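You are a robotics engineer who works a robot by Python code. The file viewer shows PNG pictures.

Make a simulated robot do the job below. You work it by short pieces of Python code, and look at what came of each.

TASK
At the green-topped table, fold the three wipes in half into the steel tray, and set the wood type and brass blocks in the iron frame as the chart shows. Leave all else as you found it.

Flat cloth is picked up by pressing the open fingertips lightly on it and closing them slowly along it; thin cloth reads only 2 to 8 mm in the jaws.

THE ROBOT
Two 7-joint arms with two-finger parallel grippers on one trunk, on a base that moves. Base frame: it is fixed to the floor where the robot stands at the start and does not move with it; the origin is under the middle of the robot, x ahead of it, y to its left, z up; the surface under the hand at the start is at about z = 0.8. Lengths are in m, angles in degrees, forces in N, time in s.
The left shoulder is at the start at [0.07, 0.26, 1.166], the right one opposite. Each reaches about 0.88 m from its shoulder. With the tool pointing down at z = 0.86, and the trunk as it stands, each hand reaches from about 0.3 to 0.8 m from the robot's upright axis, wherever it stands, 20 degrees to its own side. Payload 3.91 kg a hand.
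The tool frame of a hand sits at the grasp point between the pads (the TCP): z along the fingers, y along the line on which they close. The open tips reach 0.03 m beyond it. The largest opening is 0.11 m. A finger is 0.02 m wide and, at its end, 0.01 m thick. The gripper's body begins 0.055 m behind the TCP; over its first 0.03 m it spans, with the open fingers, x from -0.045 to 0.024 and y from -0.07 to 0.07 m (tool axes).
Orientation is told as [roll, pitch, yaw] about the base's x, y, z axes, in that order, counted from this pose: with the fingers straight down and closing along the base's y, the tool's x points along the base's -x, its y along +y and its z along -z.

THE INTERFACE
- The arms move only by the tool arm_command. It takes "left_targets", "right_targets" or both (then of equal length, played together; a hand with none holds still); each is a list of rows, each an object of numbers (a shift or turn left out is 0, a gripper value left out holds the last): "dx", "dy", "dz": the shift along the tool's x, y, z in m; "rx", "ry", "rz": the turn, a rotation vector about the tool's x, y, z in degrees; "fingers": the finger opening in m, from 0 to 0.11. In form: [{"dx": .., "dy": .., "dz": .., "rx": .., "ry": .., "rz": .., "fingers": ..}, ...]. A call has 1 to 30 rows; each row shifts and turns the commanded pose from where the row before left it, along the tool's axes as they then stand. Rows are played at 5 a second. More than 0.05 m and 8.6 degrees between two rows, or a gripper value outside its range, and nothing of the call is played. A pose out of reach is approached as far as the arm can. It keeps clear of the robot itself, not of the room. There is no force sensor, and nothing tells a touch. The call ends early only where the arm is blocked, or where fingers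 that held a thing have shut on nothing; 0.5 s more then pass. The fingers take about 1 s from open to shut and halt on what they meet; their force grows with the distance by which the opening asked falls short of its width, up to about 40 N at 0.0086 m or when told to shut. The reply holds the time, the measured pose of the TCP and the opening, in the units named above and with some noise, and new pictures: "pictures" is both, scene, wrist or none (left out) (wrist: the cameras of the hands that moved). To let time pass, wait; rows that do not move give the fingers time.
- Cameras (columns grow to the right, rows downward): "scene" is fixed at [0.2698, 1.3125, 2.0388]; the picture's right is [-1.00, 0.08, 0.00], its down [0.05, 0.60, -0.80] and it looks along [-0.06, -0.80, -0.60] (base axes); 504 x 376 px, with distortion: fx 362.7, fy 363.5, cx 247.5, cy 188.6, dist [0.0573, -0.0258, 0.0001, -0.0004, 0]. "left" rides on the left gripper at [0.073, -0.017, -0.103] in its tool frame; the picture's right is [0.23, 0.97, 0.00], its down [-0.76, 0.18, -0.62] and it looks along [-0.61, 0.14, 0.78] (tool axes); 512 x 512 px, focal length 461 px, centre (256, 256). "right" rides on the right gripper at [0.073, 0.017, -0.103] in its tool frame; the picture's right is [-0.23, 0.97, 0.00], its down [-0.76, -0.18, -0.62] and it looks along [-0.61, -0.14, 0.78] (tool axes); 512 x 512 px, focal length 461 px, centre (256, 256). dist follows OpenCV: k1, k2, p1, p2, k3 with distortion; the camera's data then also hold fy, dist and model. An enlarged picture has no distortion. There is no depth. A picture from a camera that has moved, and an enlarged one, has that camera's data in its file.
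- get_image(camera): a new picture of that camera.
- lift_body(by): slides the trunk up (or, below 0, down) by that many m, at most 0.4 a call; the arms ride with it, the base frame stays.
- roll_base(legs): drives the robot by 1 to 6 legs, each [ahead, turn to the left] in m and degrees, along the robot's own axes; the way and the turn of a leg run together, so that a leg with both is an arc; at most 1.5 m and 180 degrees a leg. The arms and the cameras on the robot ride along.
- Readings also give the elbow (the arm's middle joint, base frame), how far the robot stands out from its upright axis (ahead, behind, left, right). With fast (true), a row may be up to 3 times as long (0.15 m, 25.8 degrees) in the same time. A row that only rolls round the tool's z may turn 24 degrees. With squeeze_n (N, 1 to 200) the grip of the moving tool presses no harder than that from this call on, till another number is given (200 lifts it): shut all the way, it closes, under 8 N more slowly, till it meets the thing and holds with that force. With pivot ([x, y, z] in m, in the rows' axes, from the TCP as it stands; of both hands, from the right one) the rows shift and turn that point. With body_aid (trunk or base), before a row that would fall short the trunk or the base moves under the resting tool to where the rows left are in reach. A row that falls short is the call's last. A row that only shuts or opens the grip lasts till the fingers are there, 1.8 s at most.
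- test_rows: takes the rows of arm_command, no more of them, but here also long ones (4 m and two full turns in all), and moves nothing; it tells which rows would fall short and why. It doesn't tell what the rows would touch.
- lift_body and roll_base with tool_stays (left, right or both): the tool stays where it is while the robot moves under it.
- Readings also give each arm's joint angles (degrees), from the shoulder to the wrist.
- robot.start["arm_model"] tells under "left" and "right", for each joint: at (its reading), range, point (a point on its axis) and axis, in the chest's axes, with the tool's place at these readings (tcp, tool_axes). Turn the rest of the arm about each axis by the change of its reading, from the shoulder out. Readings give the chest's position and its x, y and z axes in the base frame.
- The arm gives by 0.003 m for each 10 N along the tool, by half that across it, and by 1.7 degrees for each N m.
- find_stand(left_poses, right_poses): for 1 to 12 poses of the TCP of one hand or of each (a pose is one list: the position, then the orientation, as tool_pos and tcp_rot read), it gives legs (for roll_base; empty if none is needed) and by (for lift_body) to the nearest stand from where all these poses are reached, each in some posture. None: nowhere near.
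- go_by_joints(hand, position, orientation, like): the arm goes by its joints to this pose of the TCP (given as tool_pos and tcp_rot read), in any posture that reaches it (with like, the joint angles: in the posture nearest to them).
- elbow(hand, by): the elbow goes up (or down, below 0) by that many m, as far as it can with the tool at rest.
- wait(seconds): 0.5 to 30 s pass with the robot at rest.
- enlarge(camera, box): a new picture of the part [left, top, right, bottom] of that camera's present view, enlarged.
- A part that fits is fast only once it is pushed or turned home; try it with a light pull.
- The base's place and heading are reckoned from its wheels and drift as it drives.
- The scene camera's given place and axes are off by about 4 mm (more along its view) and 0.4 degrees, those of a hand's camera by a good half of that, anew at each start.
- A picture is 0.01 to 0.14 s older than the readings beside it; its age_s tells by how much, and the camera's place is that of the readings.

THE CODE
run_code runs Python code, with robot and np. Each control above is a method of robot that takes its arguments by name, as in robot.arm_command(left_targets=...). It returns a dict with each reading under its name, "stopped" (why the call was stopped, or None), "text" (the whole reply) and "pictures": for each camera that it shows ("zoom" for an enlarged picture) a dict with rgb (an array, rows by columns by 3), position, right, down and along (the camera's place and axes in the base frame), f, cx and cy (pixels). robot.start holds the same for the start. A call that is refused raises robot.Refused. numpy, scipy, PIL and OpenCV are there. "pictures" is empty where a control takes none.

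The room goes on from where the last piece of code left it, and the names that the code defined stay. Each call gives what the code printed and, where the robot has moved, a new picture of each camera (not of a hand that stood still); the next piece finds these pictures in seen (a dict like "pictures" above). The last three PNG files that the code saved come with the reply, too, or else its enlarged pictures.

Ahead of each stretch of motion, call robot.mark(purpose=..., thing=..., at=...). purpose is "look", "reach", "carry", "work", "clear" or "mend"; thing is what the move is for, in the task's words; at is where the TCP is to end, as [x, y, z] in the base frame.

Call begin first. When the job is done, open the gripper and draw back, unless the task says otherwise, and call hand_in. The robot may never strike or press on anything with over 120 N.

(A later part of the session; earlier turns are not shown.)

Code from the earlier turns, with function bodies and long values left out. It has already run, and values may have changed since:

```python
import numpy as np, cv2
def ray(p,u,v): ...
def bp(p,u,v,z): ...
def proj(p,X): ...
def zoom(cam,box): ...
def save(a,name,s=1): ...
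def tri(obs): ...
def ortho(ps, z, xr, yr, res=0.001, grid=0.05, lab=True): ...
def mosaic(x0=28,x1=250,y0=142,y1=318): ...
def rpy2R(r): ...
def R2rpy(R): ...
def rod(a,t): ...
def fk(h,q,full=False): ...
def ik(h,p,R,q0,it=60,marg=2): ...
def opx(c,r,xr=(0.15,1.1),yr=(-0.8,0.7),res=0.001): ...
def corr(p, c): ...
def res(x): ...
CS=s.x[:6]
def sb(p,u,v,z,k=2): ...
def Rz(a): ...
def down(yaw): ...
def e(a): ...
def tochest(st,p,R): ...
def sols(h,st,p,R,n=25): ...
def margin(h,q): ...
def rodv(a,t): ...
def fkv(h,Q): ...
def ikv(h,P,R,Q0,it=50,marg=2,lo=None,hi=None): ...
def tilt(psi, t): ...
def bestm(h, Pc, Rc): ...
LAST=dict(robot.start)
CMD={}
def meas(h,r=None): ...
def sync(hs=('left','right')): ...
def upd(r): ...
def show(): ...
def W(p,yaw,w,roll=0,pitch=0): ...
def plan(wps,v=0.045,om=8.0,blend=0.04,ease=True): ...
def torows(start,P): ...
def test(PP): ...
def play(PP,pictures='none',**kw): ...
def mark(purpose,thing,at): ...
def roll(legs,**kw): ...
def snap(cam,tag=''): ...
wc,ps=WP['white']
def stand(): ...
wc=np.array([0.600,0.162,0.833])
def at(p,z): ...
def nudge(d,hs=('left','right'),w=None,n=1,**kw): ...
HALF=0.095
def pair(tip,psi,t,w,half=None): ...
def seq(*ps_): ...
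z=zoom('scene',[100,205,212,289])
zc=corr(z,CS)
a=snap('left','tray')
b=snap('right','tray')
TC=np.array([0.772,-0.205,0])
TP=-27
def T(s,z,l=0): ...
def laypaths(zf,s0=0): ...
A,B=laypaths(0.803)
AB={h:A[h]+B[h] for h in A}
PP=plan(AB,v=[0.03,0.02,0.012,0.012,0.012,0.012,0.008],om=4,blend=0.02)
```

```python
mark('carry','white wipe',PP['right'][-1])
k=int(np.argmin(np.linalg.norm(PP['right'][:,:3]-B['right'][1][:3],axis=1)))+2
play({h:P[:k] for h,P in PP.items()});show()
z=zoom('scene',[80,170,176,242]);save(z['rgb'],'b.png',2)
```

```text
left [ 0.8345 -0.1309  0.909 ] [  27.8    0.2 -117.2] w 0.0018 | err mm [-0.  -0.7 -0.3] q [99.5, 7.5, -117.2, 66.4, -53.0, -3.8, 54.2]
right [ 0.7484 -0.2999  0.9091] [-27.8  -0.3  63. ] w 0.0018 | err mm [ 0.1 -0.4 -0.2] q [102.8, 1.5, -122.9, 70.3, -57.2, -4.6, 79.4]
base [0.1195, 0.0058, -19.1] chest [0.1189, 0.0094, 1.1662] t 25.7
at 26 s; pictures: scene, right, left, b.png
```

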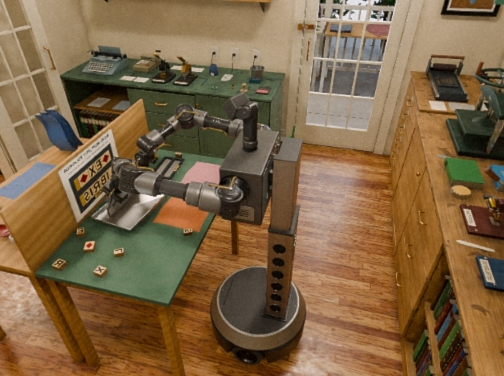

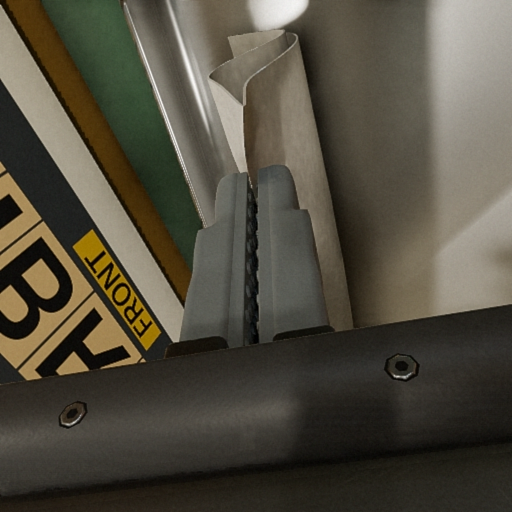

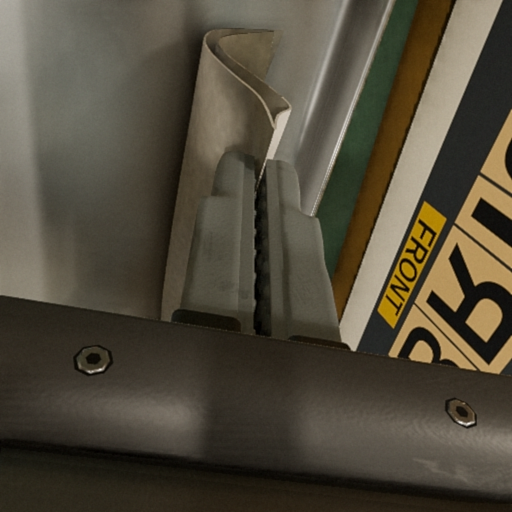

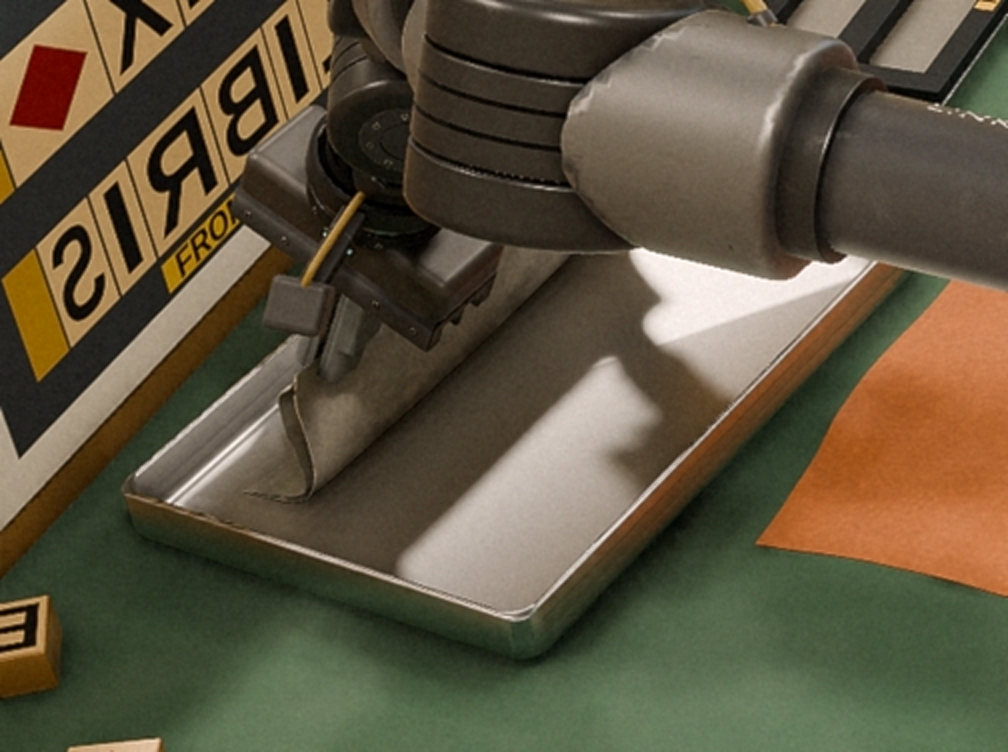

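```python
play({h:P[k:] for h,P in PP.items()});show()
z=zoom('scene',[80,170,176,242]);save(z['rgb'],'b.png',2)
```

```text
left [ 0.7597 -0.0928  0.8395] [  27.7    0.2 -117.2] w 0.0018 | err mm [-0.1 -0.6  0. ] q [95.0, 14.1, -118.2, 88.1, -51.8, -19.6, 64.6]
right [ 0.6737 -0.2616  0.8393] [-27.9   0.1  63. ] w 0.0018 | err mm [ 0.1 -0.1 -0.2] q [97.4, 2.7, -122.2, 87.6, -60.1, -19.2, 93.1]
base [0.1195, 0.0058, -19.1] chest [0.1188, 0.0094, 1.1664] t 28.4
at 28 s; pictures: scene, right, left, b.png
```

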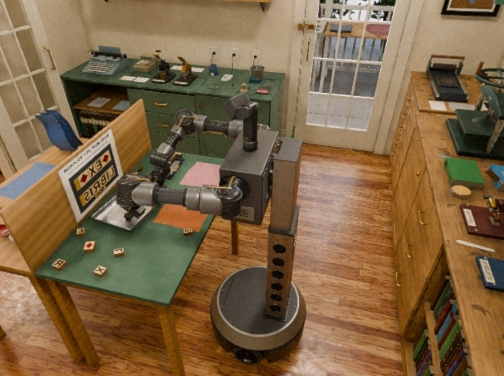

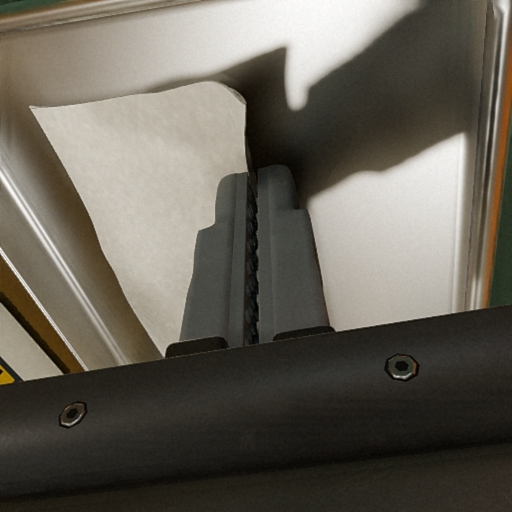

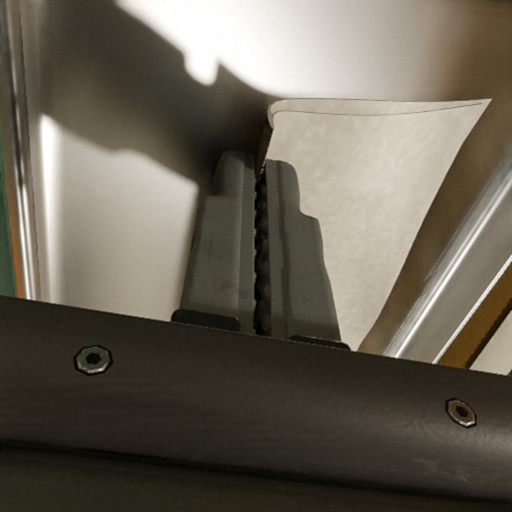

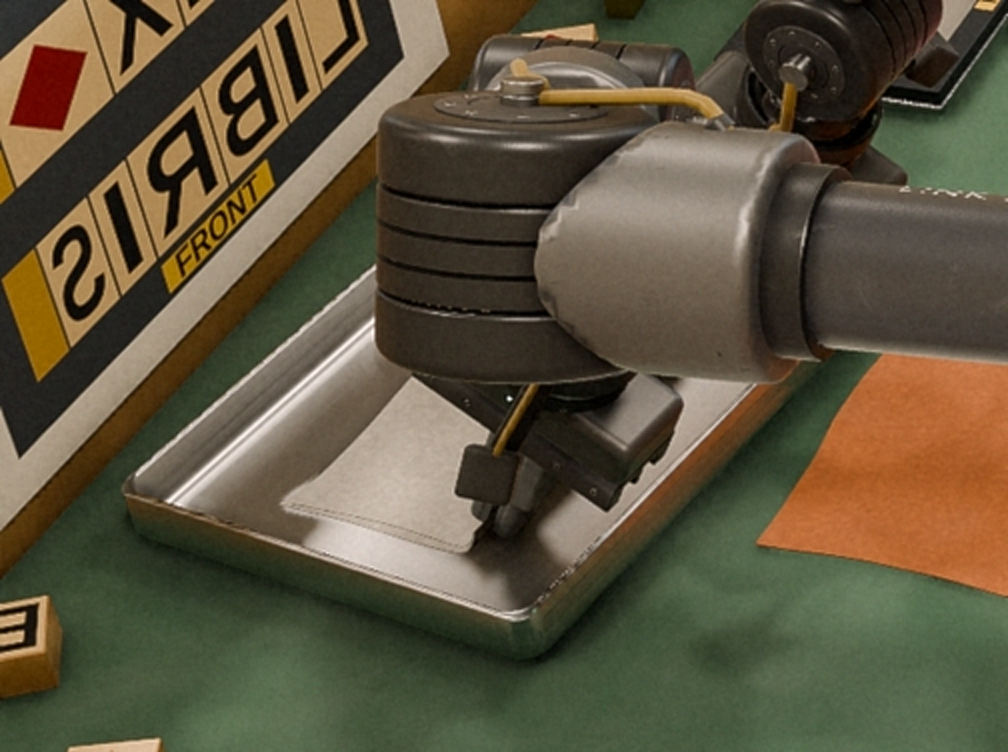

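```python
def release(zf,s0=0):
    P=plan(seq(pair(T(s0-0.050,zf+0.015),TP,28,0.022),pair(T(s0-0.062,zf+0.035),TP,26,0.034),pair(T(s0-0.085,zf+0.085),TP,18,0.05)),v=[0.002,0.01,0.02],om=4,blend=[0,0.01,0])
    return P
PP=release(0.803);print(PP['right'][:,[2,6]].round(3).T)
mark('clear','white wipe',PP['right'][-1])
play(PP);show()
z=zoom('scene',[80,170,176,242]);save(z['rgb'],'b.png',2)
```

```text
[[0.84  0.842 0.844 0.85  0.859 0.872 0.89  0.908 0.917]
 [0.004 0.012 0.019 0.025 0.03  0.036 0.042 0.047 0.05 ]]
left [ 0.7318 -0.0777  0.9166] [ 1.780e+01 -1.000e-01 -1.169e+02] w 0.0498 | err mm [ 0.7 -0.1  0.1] q [104.0, 15.2, -113.8, 92.4, -63.0, -3.9, 69.4]
right [ 0.6454 -0.2476  0.9164] [-18.2   0.   63.1] w 0.0498 | err mm [ 0.5 -0.8 -0.1] q [106.0, 5.3, -115.6, 92.8, -66.7, -3.4, 94.8]
base [0.1195, 0.0058, -19.1] chest [0.1189, 0.0095, 1.1671] t 30.8
at 31 s; pictures: scene, right, left, b.png
```

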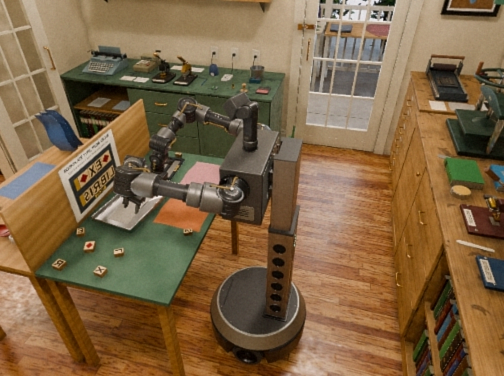

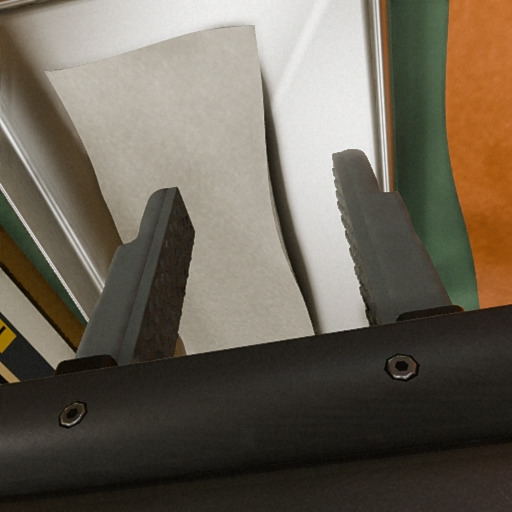

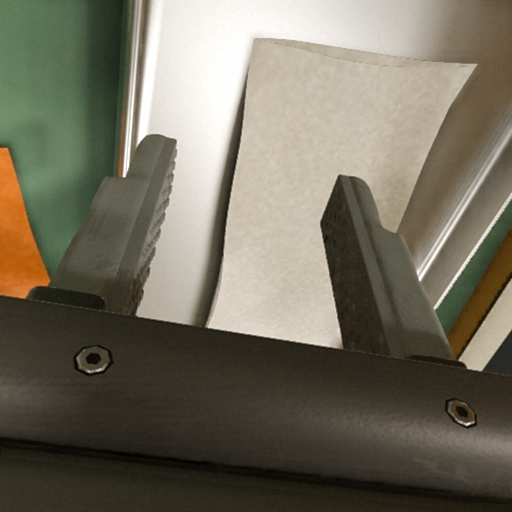

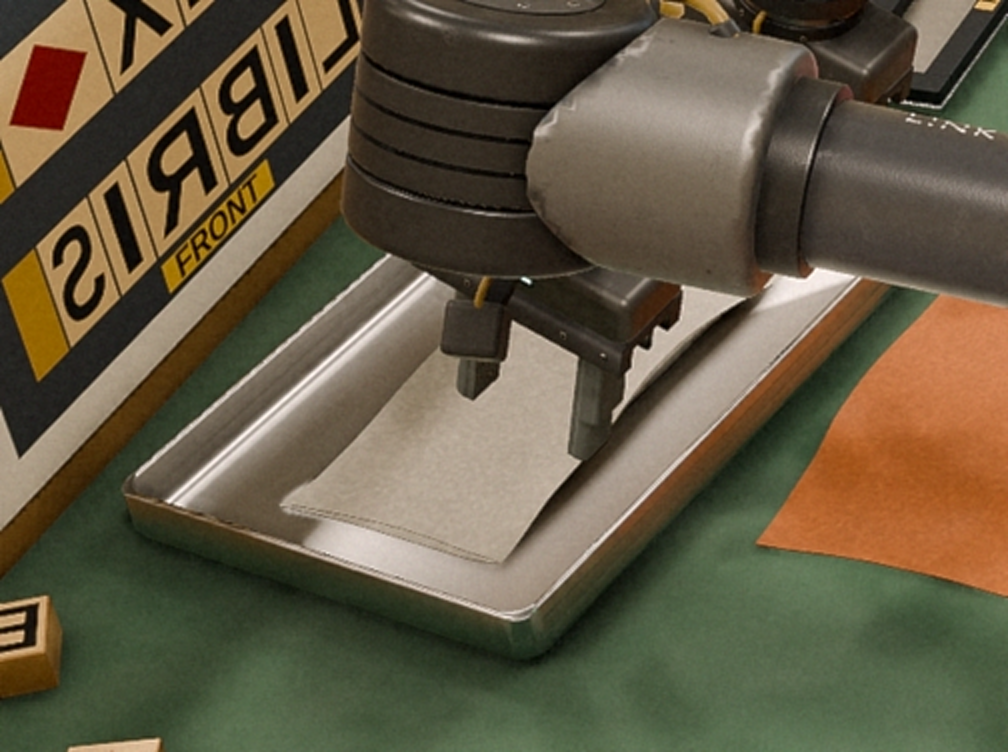

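```python
oc=np.array([0.490,-0.149,0]);op=-21.3
PP=plan(seq(pair(at(oc,0.895),op,0,0.05)),v=0.04,om=6)
full=plan(seq(pair(at(oc,0.895),op,0,0.05),pair(at(oc,0.80),op,0,0.05),pair(at(oc,0.90),op,0,0.05),pair(at(oc,0.965)+0.08*e(-20),op,10,0.05)),v=0.04,om=6,blend=0)
r=test(full)
if 'every row' in r['text']:
    mark('reach','orange wipe',at(PP['right'][-1],0.831))
    play(PP);show()
    a=snap('left','orange');b=snap('right','orange')
    save(np.hstack([ortho([a],0.801,(0.3,0.7),(-0.36,0.06),0.0006),ortho([b],0.801,(0.3,0.7),(-0.36,0.06),0.0006)]),'a.png')
```

```text
14 rows; test: every row is in reach
left [ 0.5244 -0.0612  0.9247] [   0.2    0.2 -111.5] w 0.0498 | err mm [-0.1 -0.7 -0.3] q [108.4, 8.0, -108.8, 120.5, -67.3, 7.7, 108.6]
right [ 0.4557 -0.2386  0.9252] [ 0.  -0.1 68.7] w 0.0498 | err mm [ 0.2 -1.1  0.2] q [108.9, 17.0, -110.1, 127.8, -67.7, 5.7, 110.8]
base [0.1195, 0.0058, -19.1] chest [0.1187, 0.0094, 1.167] t 32.6
at 33 s; pictures: scene, right, left, a.png
```

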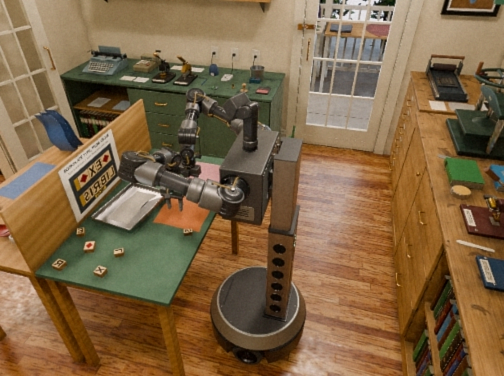

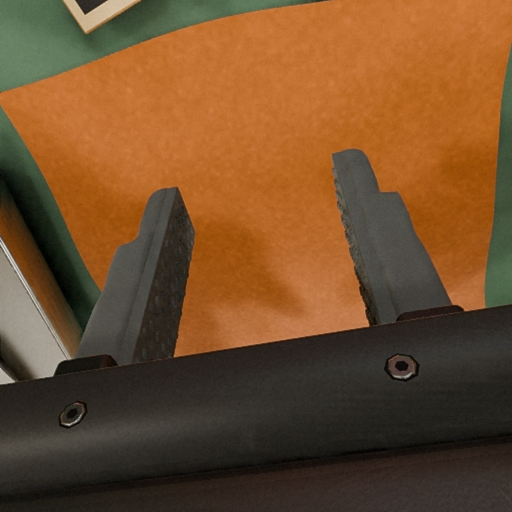

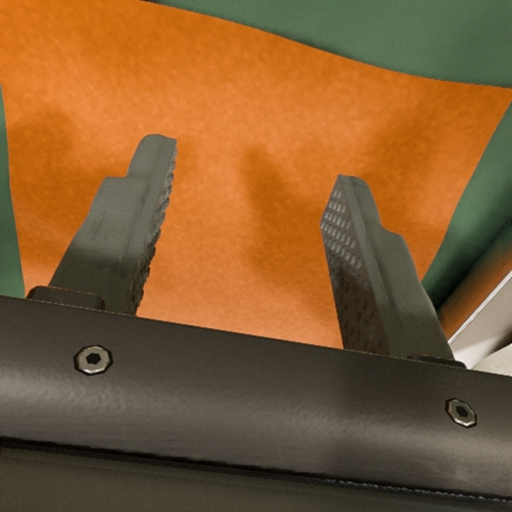

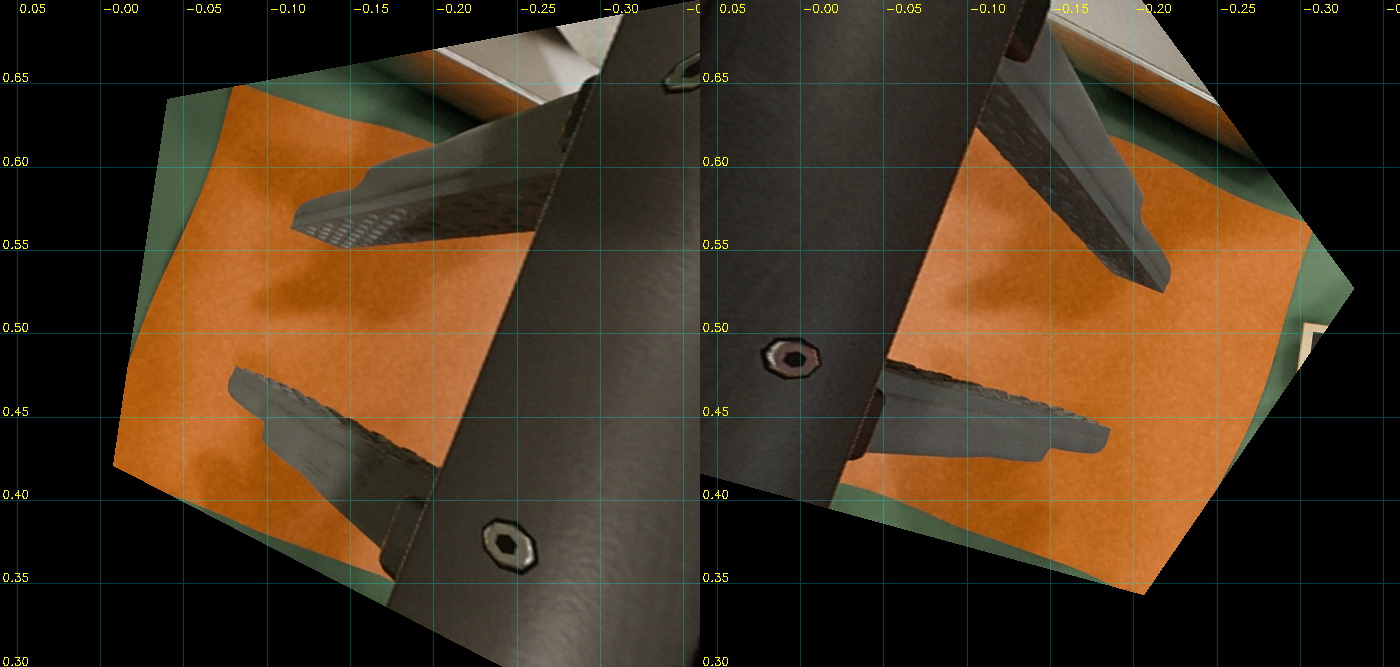

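```python
oc=np.array([0.491,-0.1485,0]);op=-21.1
def pinch(c,psi,name):
    PP=plan(seq(pair(at(c,0.815),psi,0,0.05),pair(at(c,0.7997),psi,0,0.05)),v=[0.03,0.006],blend=0)
    mark('reach',name,PP['right'][-1]);play(PP);show()
    ok=all(0.8295<meas(h)[2]<0.8335 and meas(h)[2]-CMD[h][2]>0.0005 for h in('left','right'))
    if not ok: print('no clear touch');return False
    mark('work',name,PP['right'][-1]);nudge(np.zeros(3),w=0.0,n=10);show();return True
pinch(oc,op,'orange wipe')
```

```text
left [ 0.5244 -0.0604  0.8311] [ 1.00e-01  2.00e-01 -1.11e+02] w 0.0498 | err mm [-0.8 -0.5  1.4] q [97.1, 5.9, -116.2, 115.0, -64.1, -3.9, 104.7]
right [ 0.4572 -0.2377  0.8312] [ 0.  -0.1 68.7] w 0.0498 | err mm [ 0.4 -0.6  1.5] q [96.8, 14.7, -116.9, 121.4, -64.9, -6.9, 105.7]
base [0.1195, 0.0058, -19.1] chest [0.1179, 0.0097, 1.1687] t 34.4
left [ 0.5255 -0.0605  0.8312] [-1.000e-01  1.000e-01 -1.111e+02] w 0.0018 | err mm [ 0.3 -0.6  1.5] q [97.1, 6.1, -116.0, 114.8, -64.2, -3.7, 104.3]
right [ 0.4569 -0.2374  0.8311] [ 0.  -0.1 68.9] w 0.0018 | err mm [ 0.1 -0.3  1.4] q [96.8, 14.7, -116.8, 121.6, -64.9, -7.1, 105.7]
base [0.1195, 0.0058, -19.1] chest [0.1181, 0.0097, 1.1685] t 38.6
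at 39 s; pictures: scene, right, left
```

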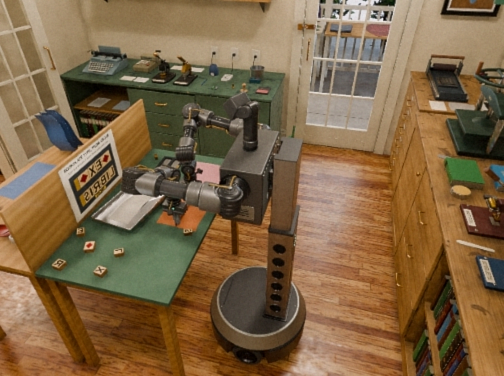

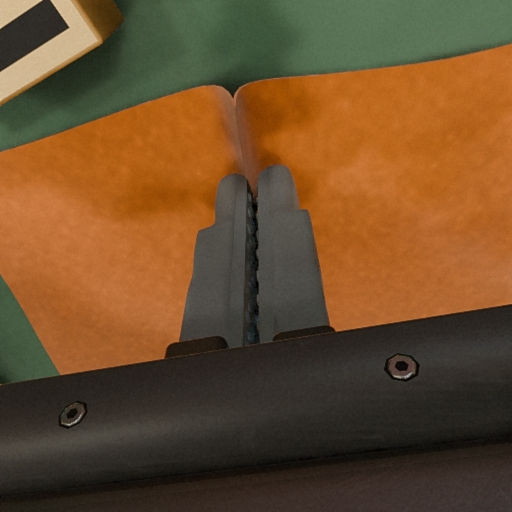

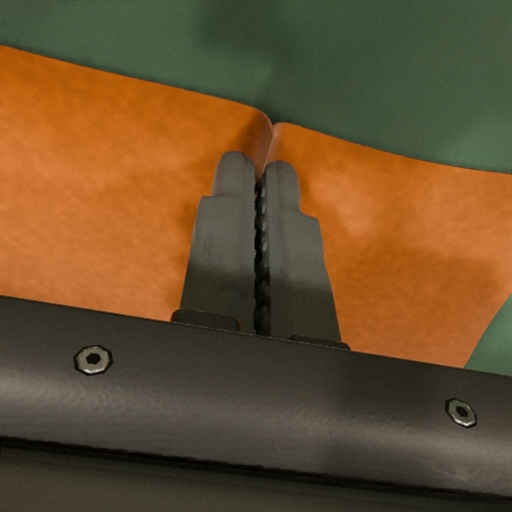

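```python
A,B=laypaths(0.806)
up=seq(pair(at(oc,0.91),op,0,0),pair(at(oc,0.968)+0.06*e(-15),op-1,8,0))
P1={h:up[h]+A[h][:1] for h in up}
PP=plan(P1,v=[0.02,0.025,0.03],om=4,blend=0.03)
r=test(PP)
mark('carry','orange wipe',B['right'][-1])
if 'every row' in r['text']:
    play(PP);show()
    z=zoom('scene',[80,170,176,242]);save(z['rgb'],'b.png',2)
```

```text
18 rows; test: every row is in reach
left [ 0.8305 -0.1294  0.9921] [  23.8    0.2 -117. ] w 0.0018 | err mm [-0.5 -1.  -0.3] q [109.6, 5.0, -121.0, 64.7, -56.9, 10.5, 56.4]
right [ 0.7452 -0.2983  0.9919] [-23.8   0.   63.1] w 0.0018 | err mm [ 0.5 -0.6 -0.5] q [111.4, 0.7, -121.8, 68.2, -62.3, 8.2, 77.2]
base [0.1195, 0.0058, -19.1] chest [0.1185, 0.0094, 1.1663] t 42.7
at 43 s; pictures: scene, right, left, b.png
```

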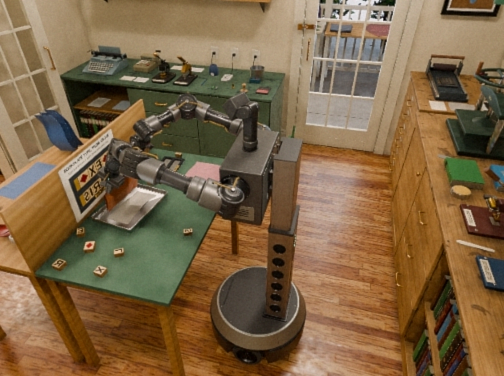

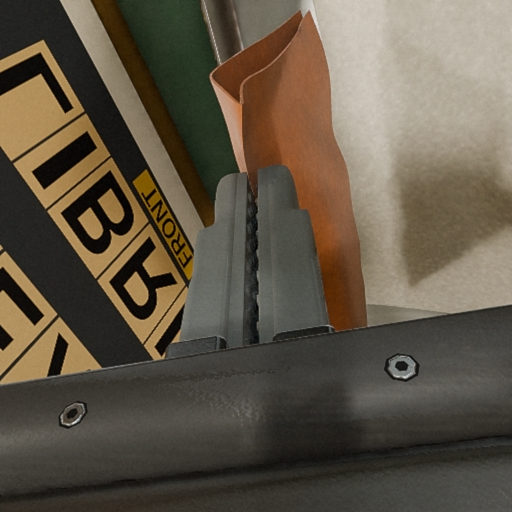

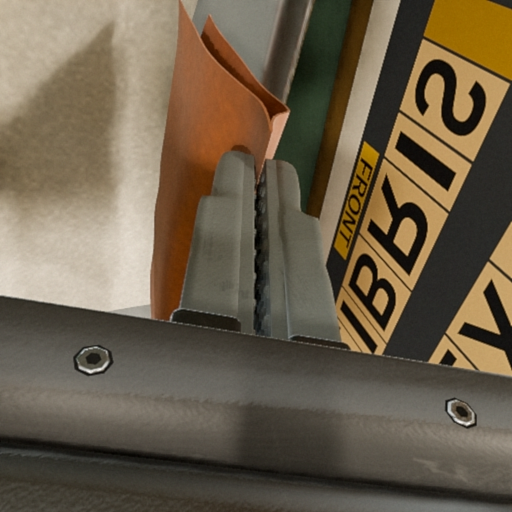

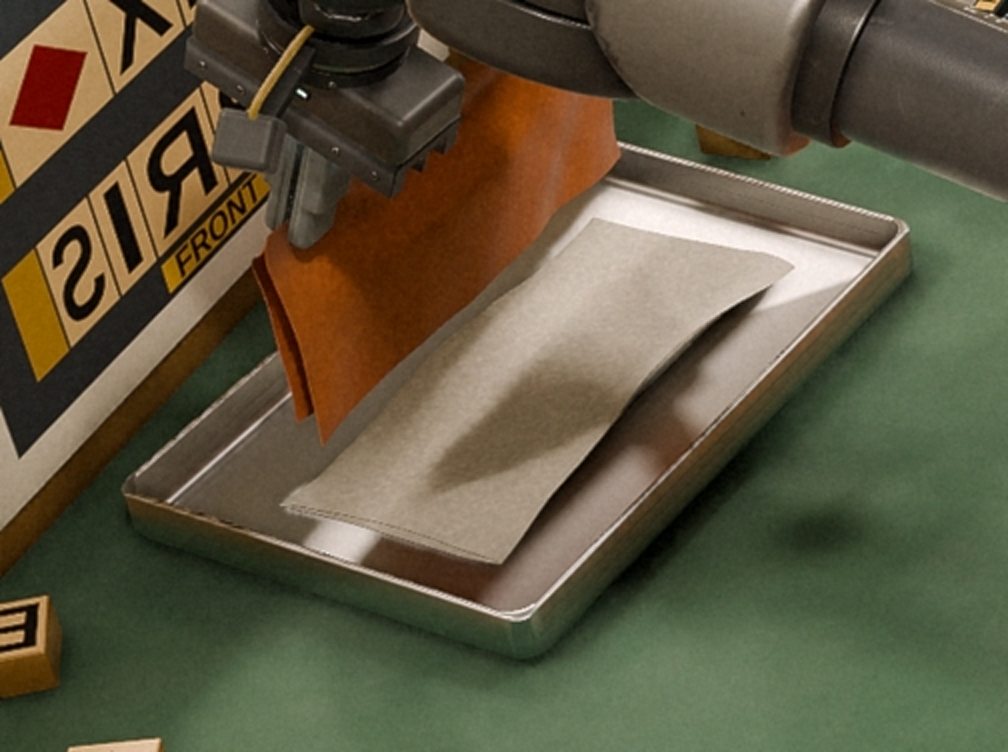

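```python
def lay(zf,zend,s0=0):
    wp=[pair(T(s0+0.08,zf+0.122),TP,28,0)]+[pair(T(s0+s,zf+dz),TP,28,0) for s,dz in [(0.068,0.102),(0.045,0.087),(0.0,0.052),(-0.03,0.026)]]+[pair(T(s0-0.046,zend),TP,28,0)]
    return plan(seq(*wp),v=[0.02,0.012,0.012,0.012,0.012,0.008],om=4,blend=0.02)
PP=lay(0.805,0.819)
play(PP);show()
z=zoom('scene',[80,170,176,242]);save(z['rgb'],'b.png',2)
```

```text
left [ 0.7615 -0.0933  0.8458] [  27.9    0.2 -117. ] w 0.0018 | err mm [-0.1 -0.2  0.3] q [98.0, 12.7, -122.7, 88.7, -48.9, -17.5, 67.2]
right [ 0.6757 -0.2627  0.8455] [-28.   -0.3  63.1] w 0.0018 | err mm [ 0.4 -0.3  0. ] q [99.0, 2.5, -123.6, 88.1, -58.6, -18.0, 93.8]
base [0.1195, 0.0058, -19.1] chest [0.1188, 0.0095, 1.1664] t 48.5
at 49 s; pictures: scene, right, left, b.png
```

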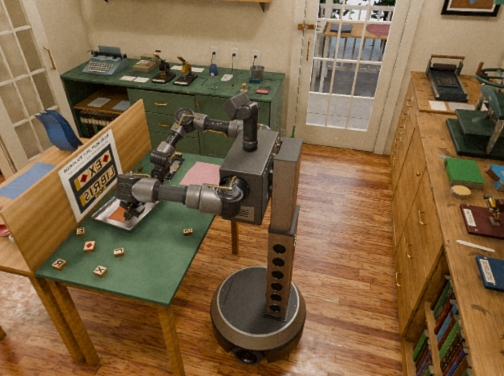

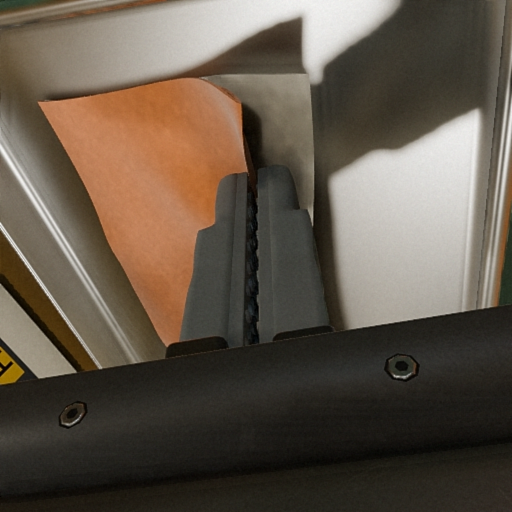

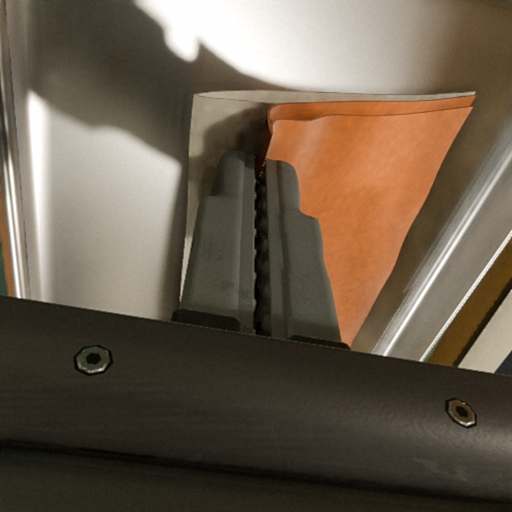

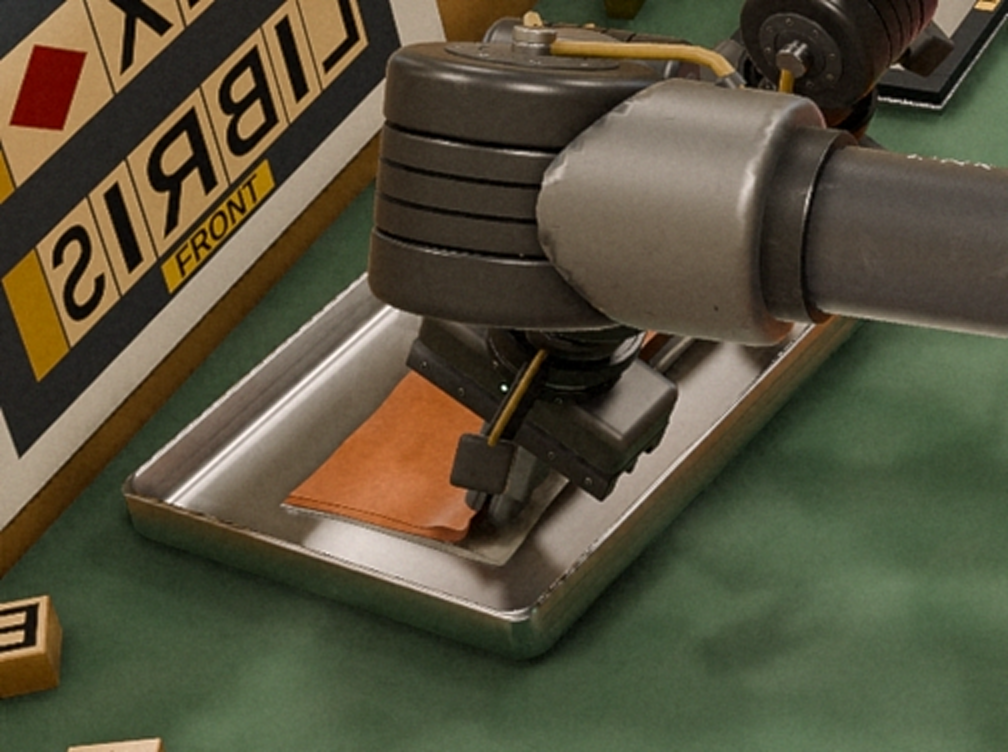

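```python
def axis_(): c=LAST['chest position'];return np.array([c[0],c[1],0])
def turned(v,a):
    # a pose (7-vector) as it stands after the base has turned by a
    v=np.array(v,float);A_=axis_();v[:3]=A_+Rz(a)@(v[:3]-A_);v[5]+=a;return v
pc=np.array([0.380,-0.459,0]);pp_=-22.6
hov=pair(at(pc,0.90),pp_,0,0.05);turn=-33
pre={h:turned(hov[h],-turn) for h in hov}
def relwp(zend,s0=0): return [pair(T(s0-0.048,zend+0.005),TP,28,0.022),pair(T(s0-0.060,zend+0.025),TP,26,0.034),pair(T(s0-0.085,zend+0.07),TP,18,0.05)]
PP=plan(seq(*relwp(0.819),pre),v=[0.002,0.01,0.02,0.035],om=6,blend=[0,0.01,0.03,0])
r=test(PP)
if 'every row' in r['text']:
    mark('clear','orange wipe',PP['right'][-1]);play(PP)
    z=zoom('scene',[80,170,176,242]);save(z['rgb'],'b.png',2)
    mark('reach','pink wipe',at(hov['right'],0.831));roll([[0,turn]]);show()
    a=snap('left','pink');b=snap('right','pink')
    save(np.hstack([ortho([a],0.801,(0.18,0.6),(-0.67,-0.25),0.0006),ortho([b],0.801,(0.18,0.6),(-0.67,-0.25),0.0006)]),'a.png')
```

```text
15 rows; test: every row is in reach
left [ 0.4157 -0.3716  0.93  ] [   0.     0.2 -112.7] w 0.0489 | err mm [0. 0. 0.] q [106.7, -1.0, -108.8, 94.9, -69.7, 15.1, 125.2]
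right [ 0.3429 -0.5475  0.9295] [ 0.1 -0.2 67.1] w 0.0489 | err mm [0. 0. 0.] q [111.4, 14.3, -125.4, 88.2, -60.7, 21.8, 43.7]
base [0.121, 0.0093, -51.8] chest [0.1179, 0.0089, 1.166] t 54.4
at 54 s; pictures: scene, right, left, b.png, a.png
```

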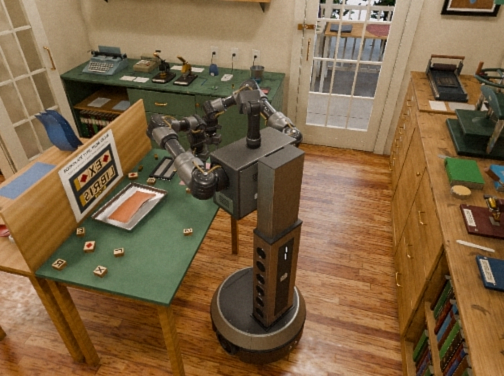

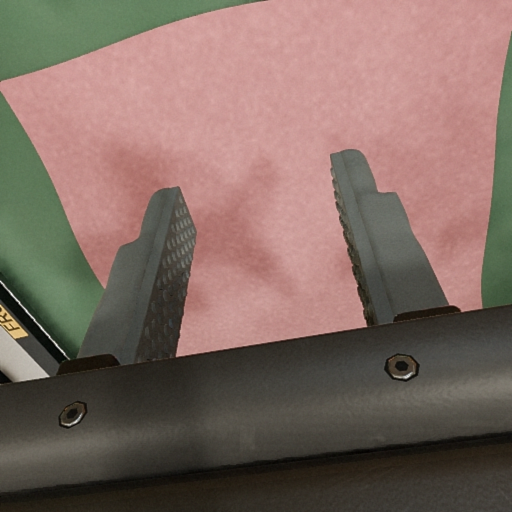

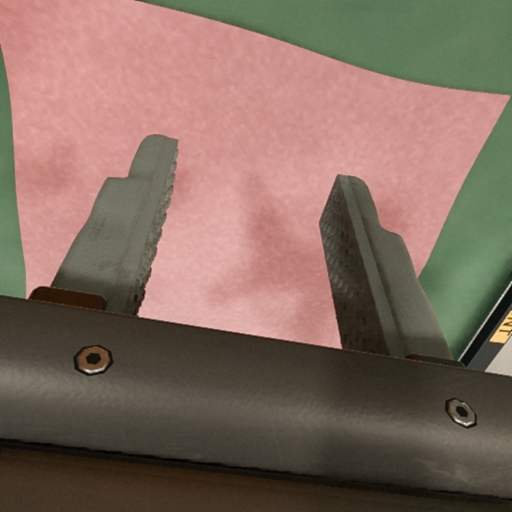

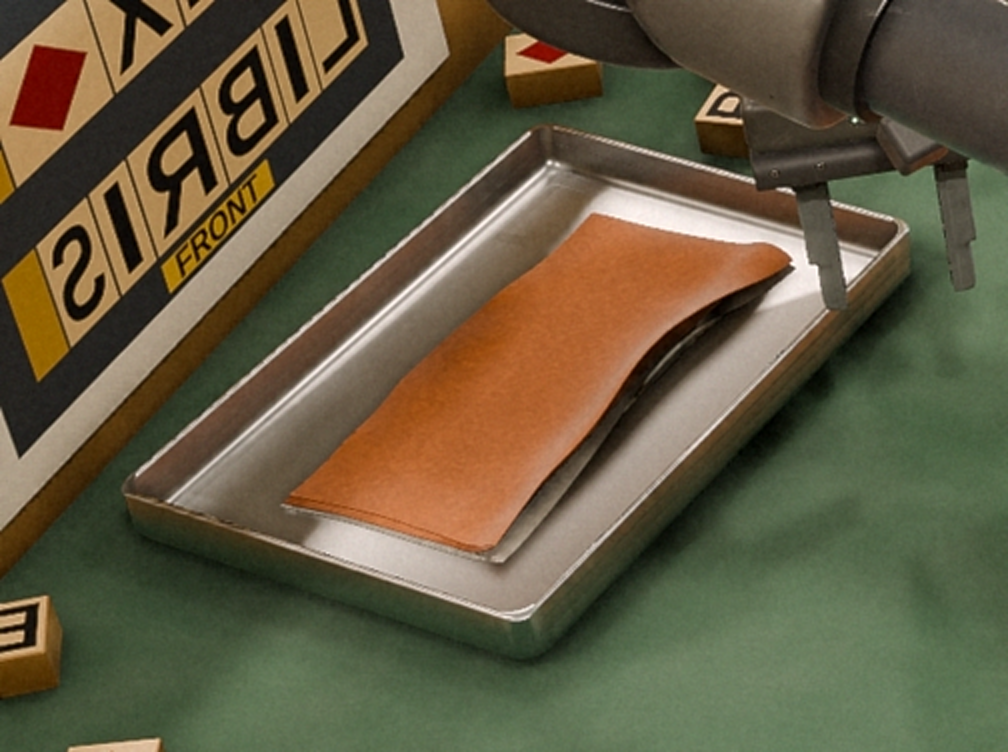

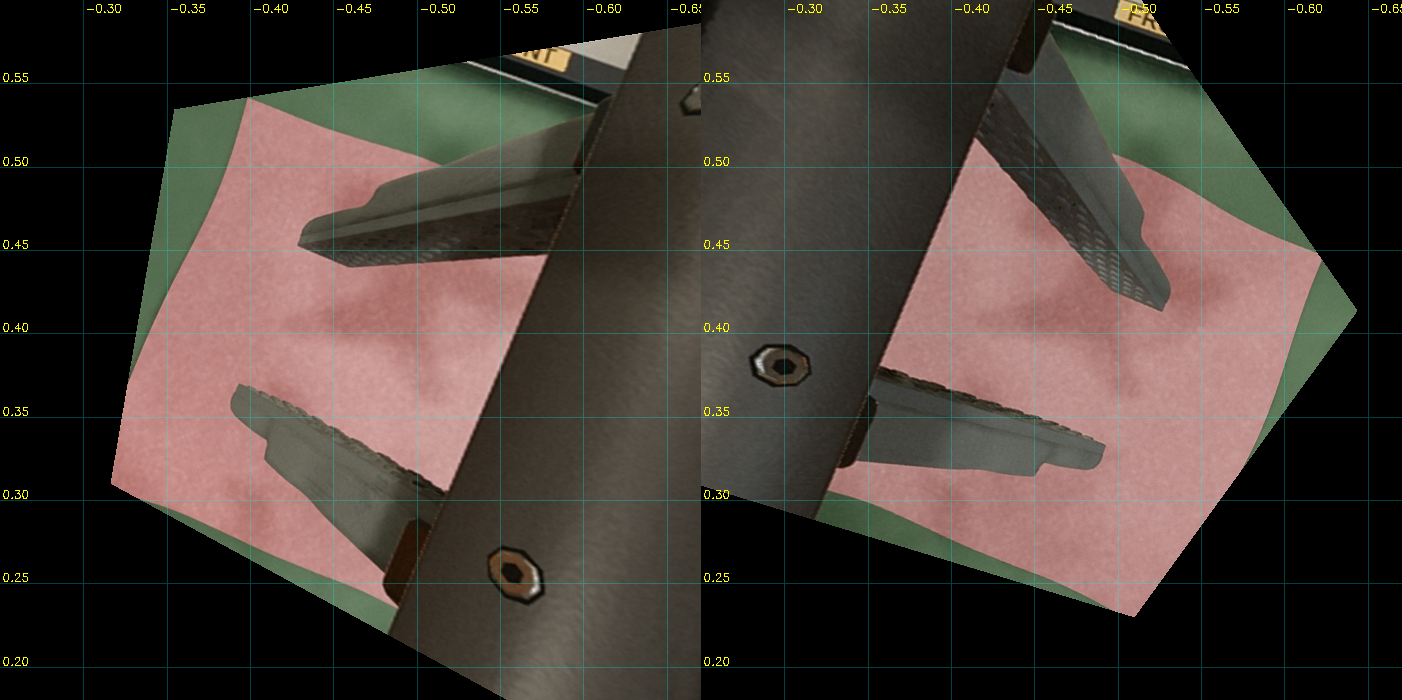

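```python
M2=mosaic()
pc=np.array([0.378,-0.461,0]);pp_=-22.8
pinch(pc,pp_,'pink wipe')
```

```text
left [ 0.4154 -0.3728  0.8311] [ 0.000e+00  1.000e-01 -1.127e+02] w 0.0489 | err mm [0.6 0.6 1.4] q [95.8, -3.1, -114.5, 89.5, -65.3, 6.0, 122.0]
right [ 0.3421 -0.5485  0.831 ] [ 0.  -0.1 67.1] w 0.0489 | err mm [0.9 0.1 1.3] q [99.1, 14.0, -124.9, 83.1, -58.4, 12.5, 40.6]
base [0.121, 0.0093, -51.8] chest [0.1182, 0.01, 1.1666] t 56.1
left [ 0.4156 -0.3733  0.8312] [ 1.000e-01 -2.000e-01 -1.127e+02] w 0.0018 | err mm [0.8 0.1 1.5] q [95.7, -2.9, -114.4, 89.8, -65.3, 5.6, 122.2]
right [ 0.342  -0.5481  0.831 ] [-0.2  0.  67.2] w 0.0018 | err mm [0.8 0.5 1.3] q [99.2, 14.1, -124.8, 83.5, -58.3, 12.2, 40.8]
base [0.121, 0.0093, -51.8] chest [0.1183, 0.0098, 1.1664] t 60.5
at 61 s; pictures: scene, right, left, 112_zoom.png, 113_zoom.png, 114_zoom.png
```

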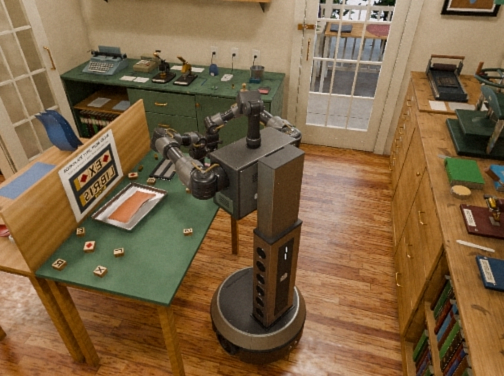

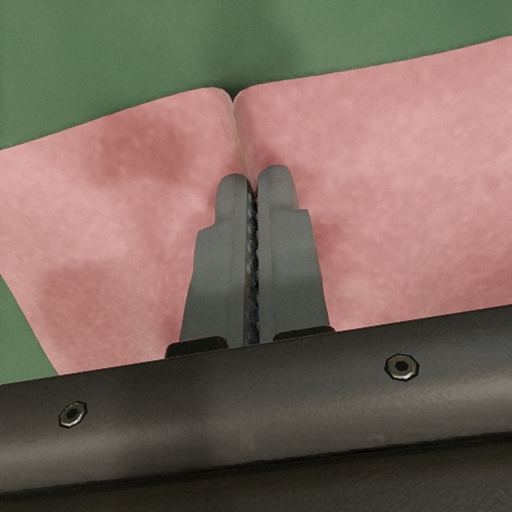

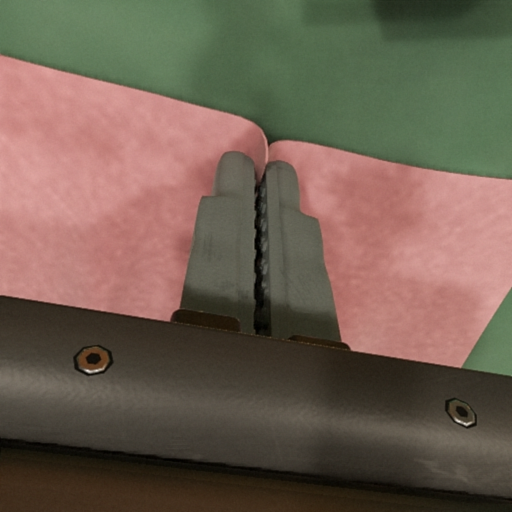

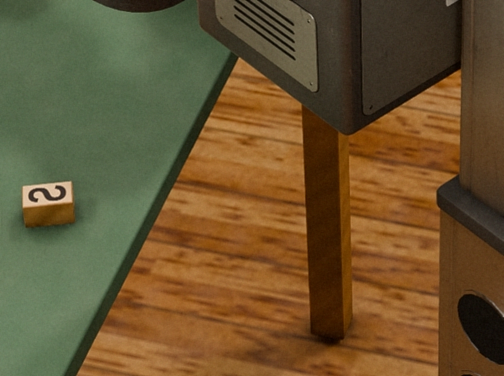

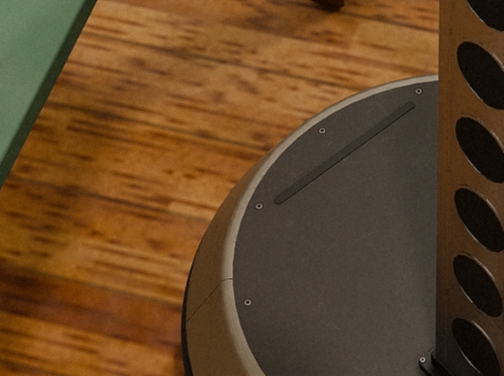

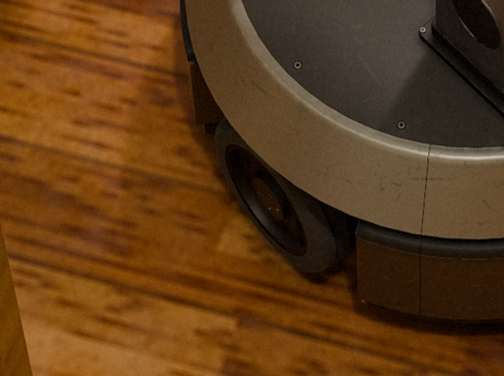

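```python
turn=32.6
top=np.array([0.119,0.009,0])+0.56*e(-52)
PP=plan(seq(pair(at(pc,0.925),pp_,0,0),pair(at(top,0.975),-27-turn+6,12,0)),v=[0.02,0.025],om=6,blend=0.025)
r=test(PP)
if 'every row' in r['text']:
    mark('work','pink wipe',PP['right'][-1]);play(PP)
    a=snap('left','pinktop');b=snap('right','pinktop')
    save(np.hstack([a['rgb'],b['rgb']]),'a.png')
    if min(meas('left')[6],meas('right')[6])>0.001:
        mark('carry','pink wipe',pair(T(-0.046,0.824),TP,28,0)['right']);roll([[0,turn]]);show()
        a=snap('left','tray3');b=snap('right','tray3')
        z=zoom('scene',[80,170,176,242]);save(z['rgb'],'b.png',2)
```

```text
13 rows; test: every row is in reach
left [ 0.6764 -0.0824  1.004 ] [  11.9    0.  -110.7] w 0.0018 | err mm [0. 0. 0.] q [117.3, 11.6, -113.8, 99.1, -67.0, 11.7, 85.3]
right [ 0.6093 -0.2605  1.0044] [-12.    0.   69.2] w 0.0018 | err mm [0. 0. 0.] q [116.5, 11.1, -111.9, 99.5, -69.3, 10.9, 89.1]
base [0.1199, 0.0141, -19.0] chest [0.1187, 0.0091, 1.1668] t 66.8
at 67 s; pictures: scene, right, left, a.png, b.png
```

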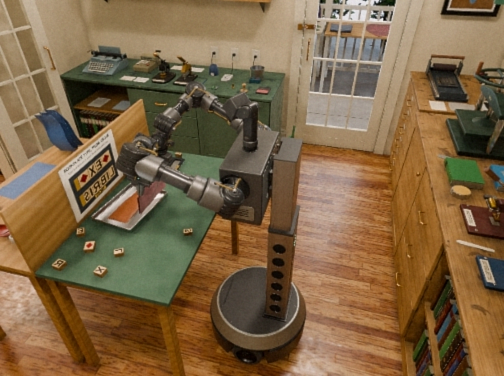

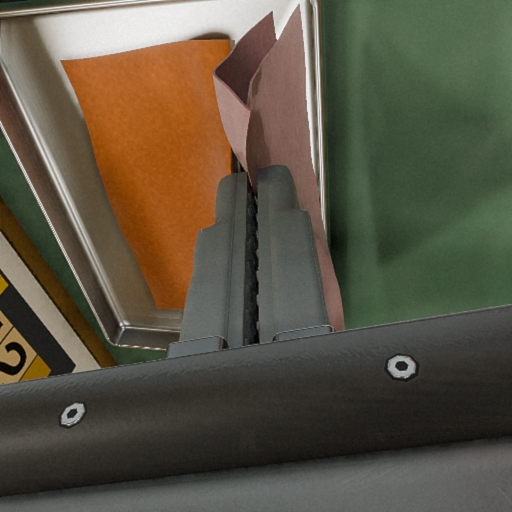

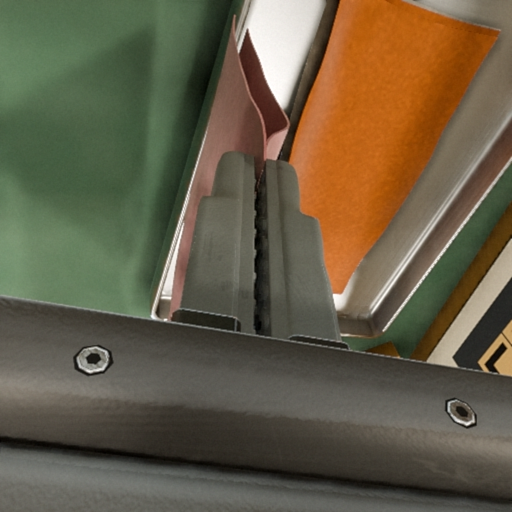

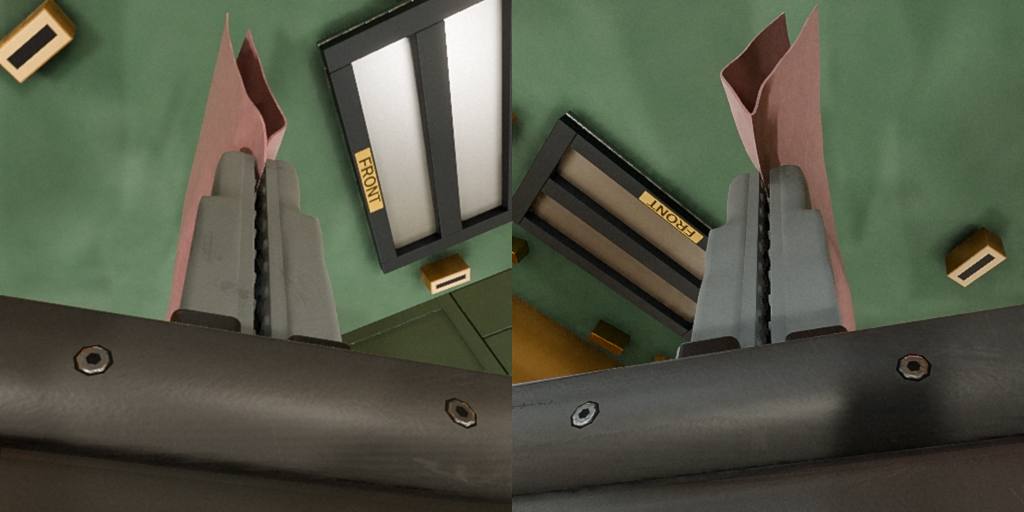

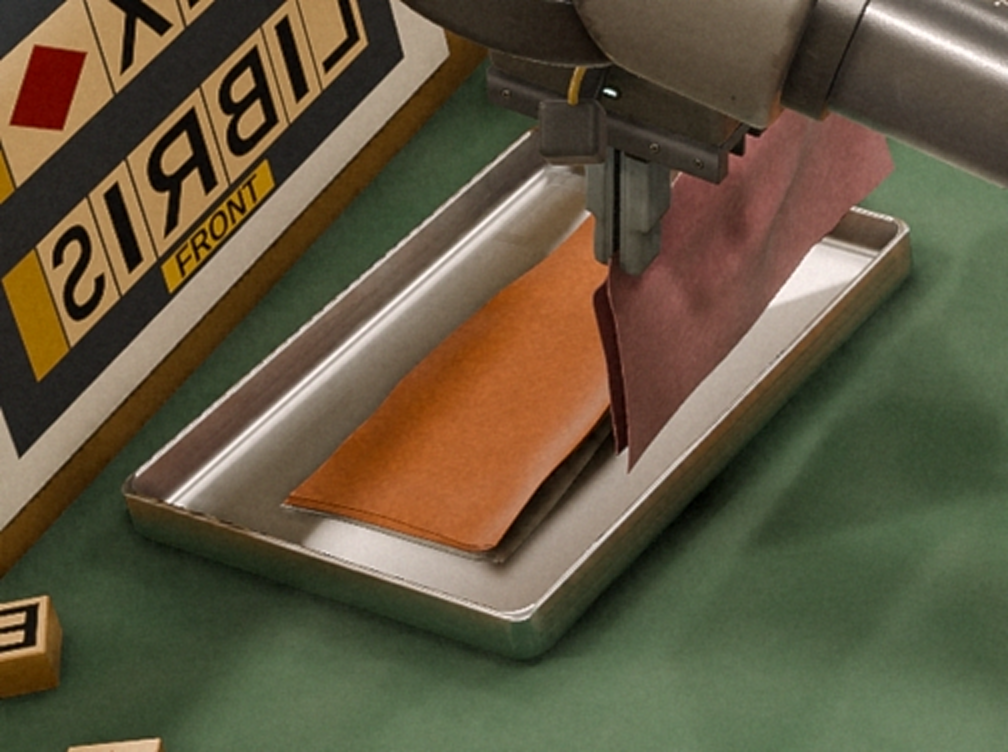

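```python
s0=-0.008;zf=0.808;zend=0.822
wp=[pair(T(s0+0.03,0.968),TP,24,0),pair(T(s0+0.08,zf+0.122),TP,28,0)]+[pair(T(s0+s,zf+dz),TP,28,0) for s,dz in [(0.068,0.102),(0.045,0.087),(0.0,0.052),(-0.03,0.026)]]+[pair(T(s0-0.047,zend),TP,28,0)]
PP=plan(seq(*wp),v=[0.03,0.02,0.012,0.012,0.012,0.012,0.008],om=4,blend=0.02)
r=test(PP)
if 'every row' in r['text']:
    mark('carry','pink wipe',PP['right'][-1]);play(PP);show()
    z=zoom('scene',[80,170,176,242]);save(z['rgb'],'b.png',2)
```

```text
24 rows; test: every row is in reach
left [ 0.7541 -0.0889  0.8487] [  28.1    0.  -117. ] w 0.0018 | err mm [0.5 0.1 0.2] q [99.5, 13.0, -124.5, 91.6, -47.8, -18.1, 69.6]
right [ 0.6671 -0.2581  0.8484] [-28.    0.   63.1] w 0.0018 | err mm [-0.2  0.2 -0.1] q [98.8, 2.6, -122.1, 90.0, -60.7, -19.0, 95.2]
base [0.1199, 0.0141, -19.0] chest [0.1189, 0.0096, 1.1668] t 72.4
at 72 s; pictures: scene, right, left, b.png
```

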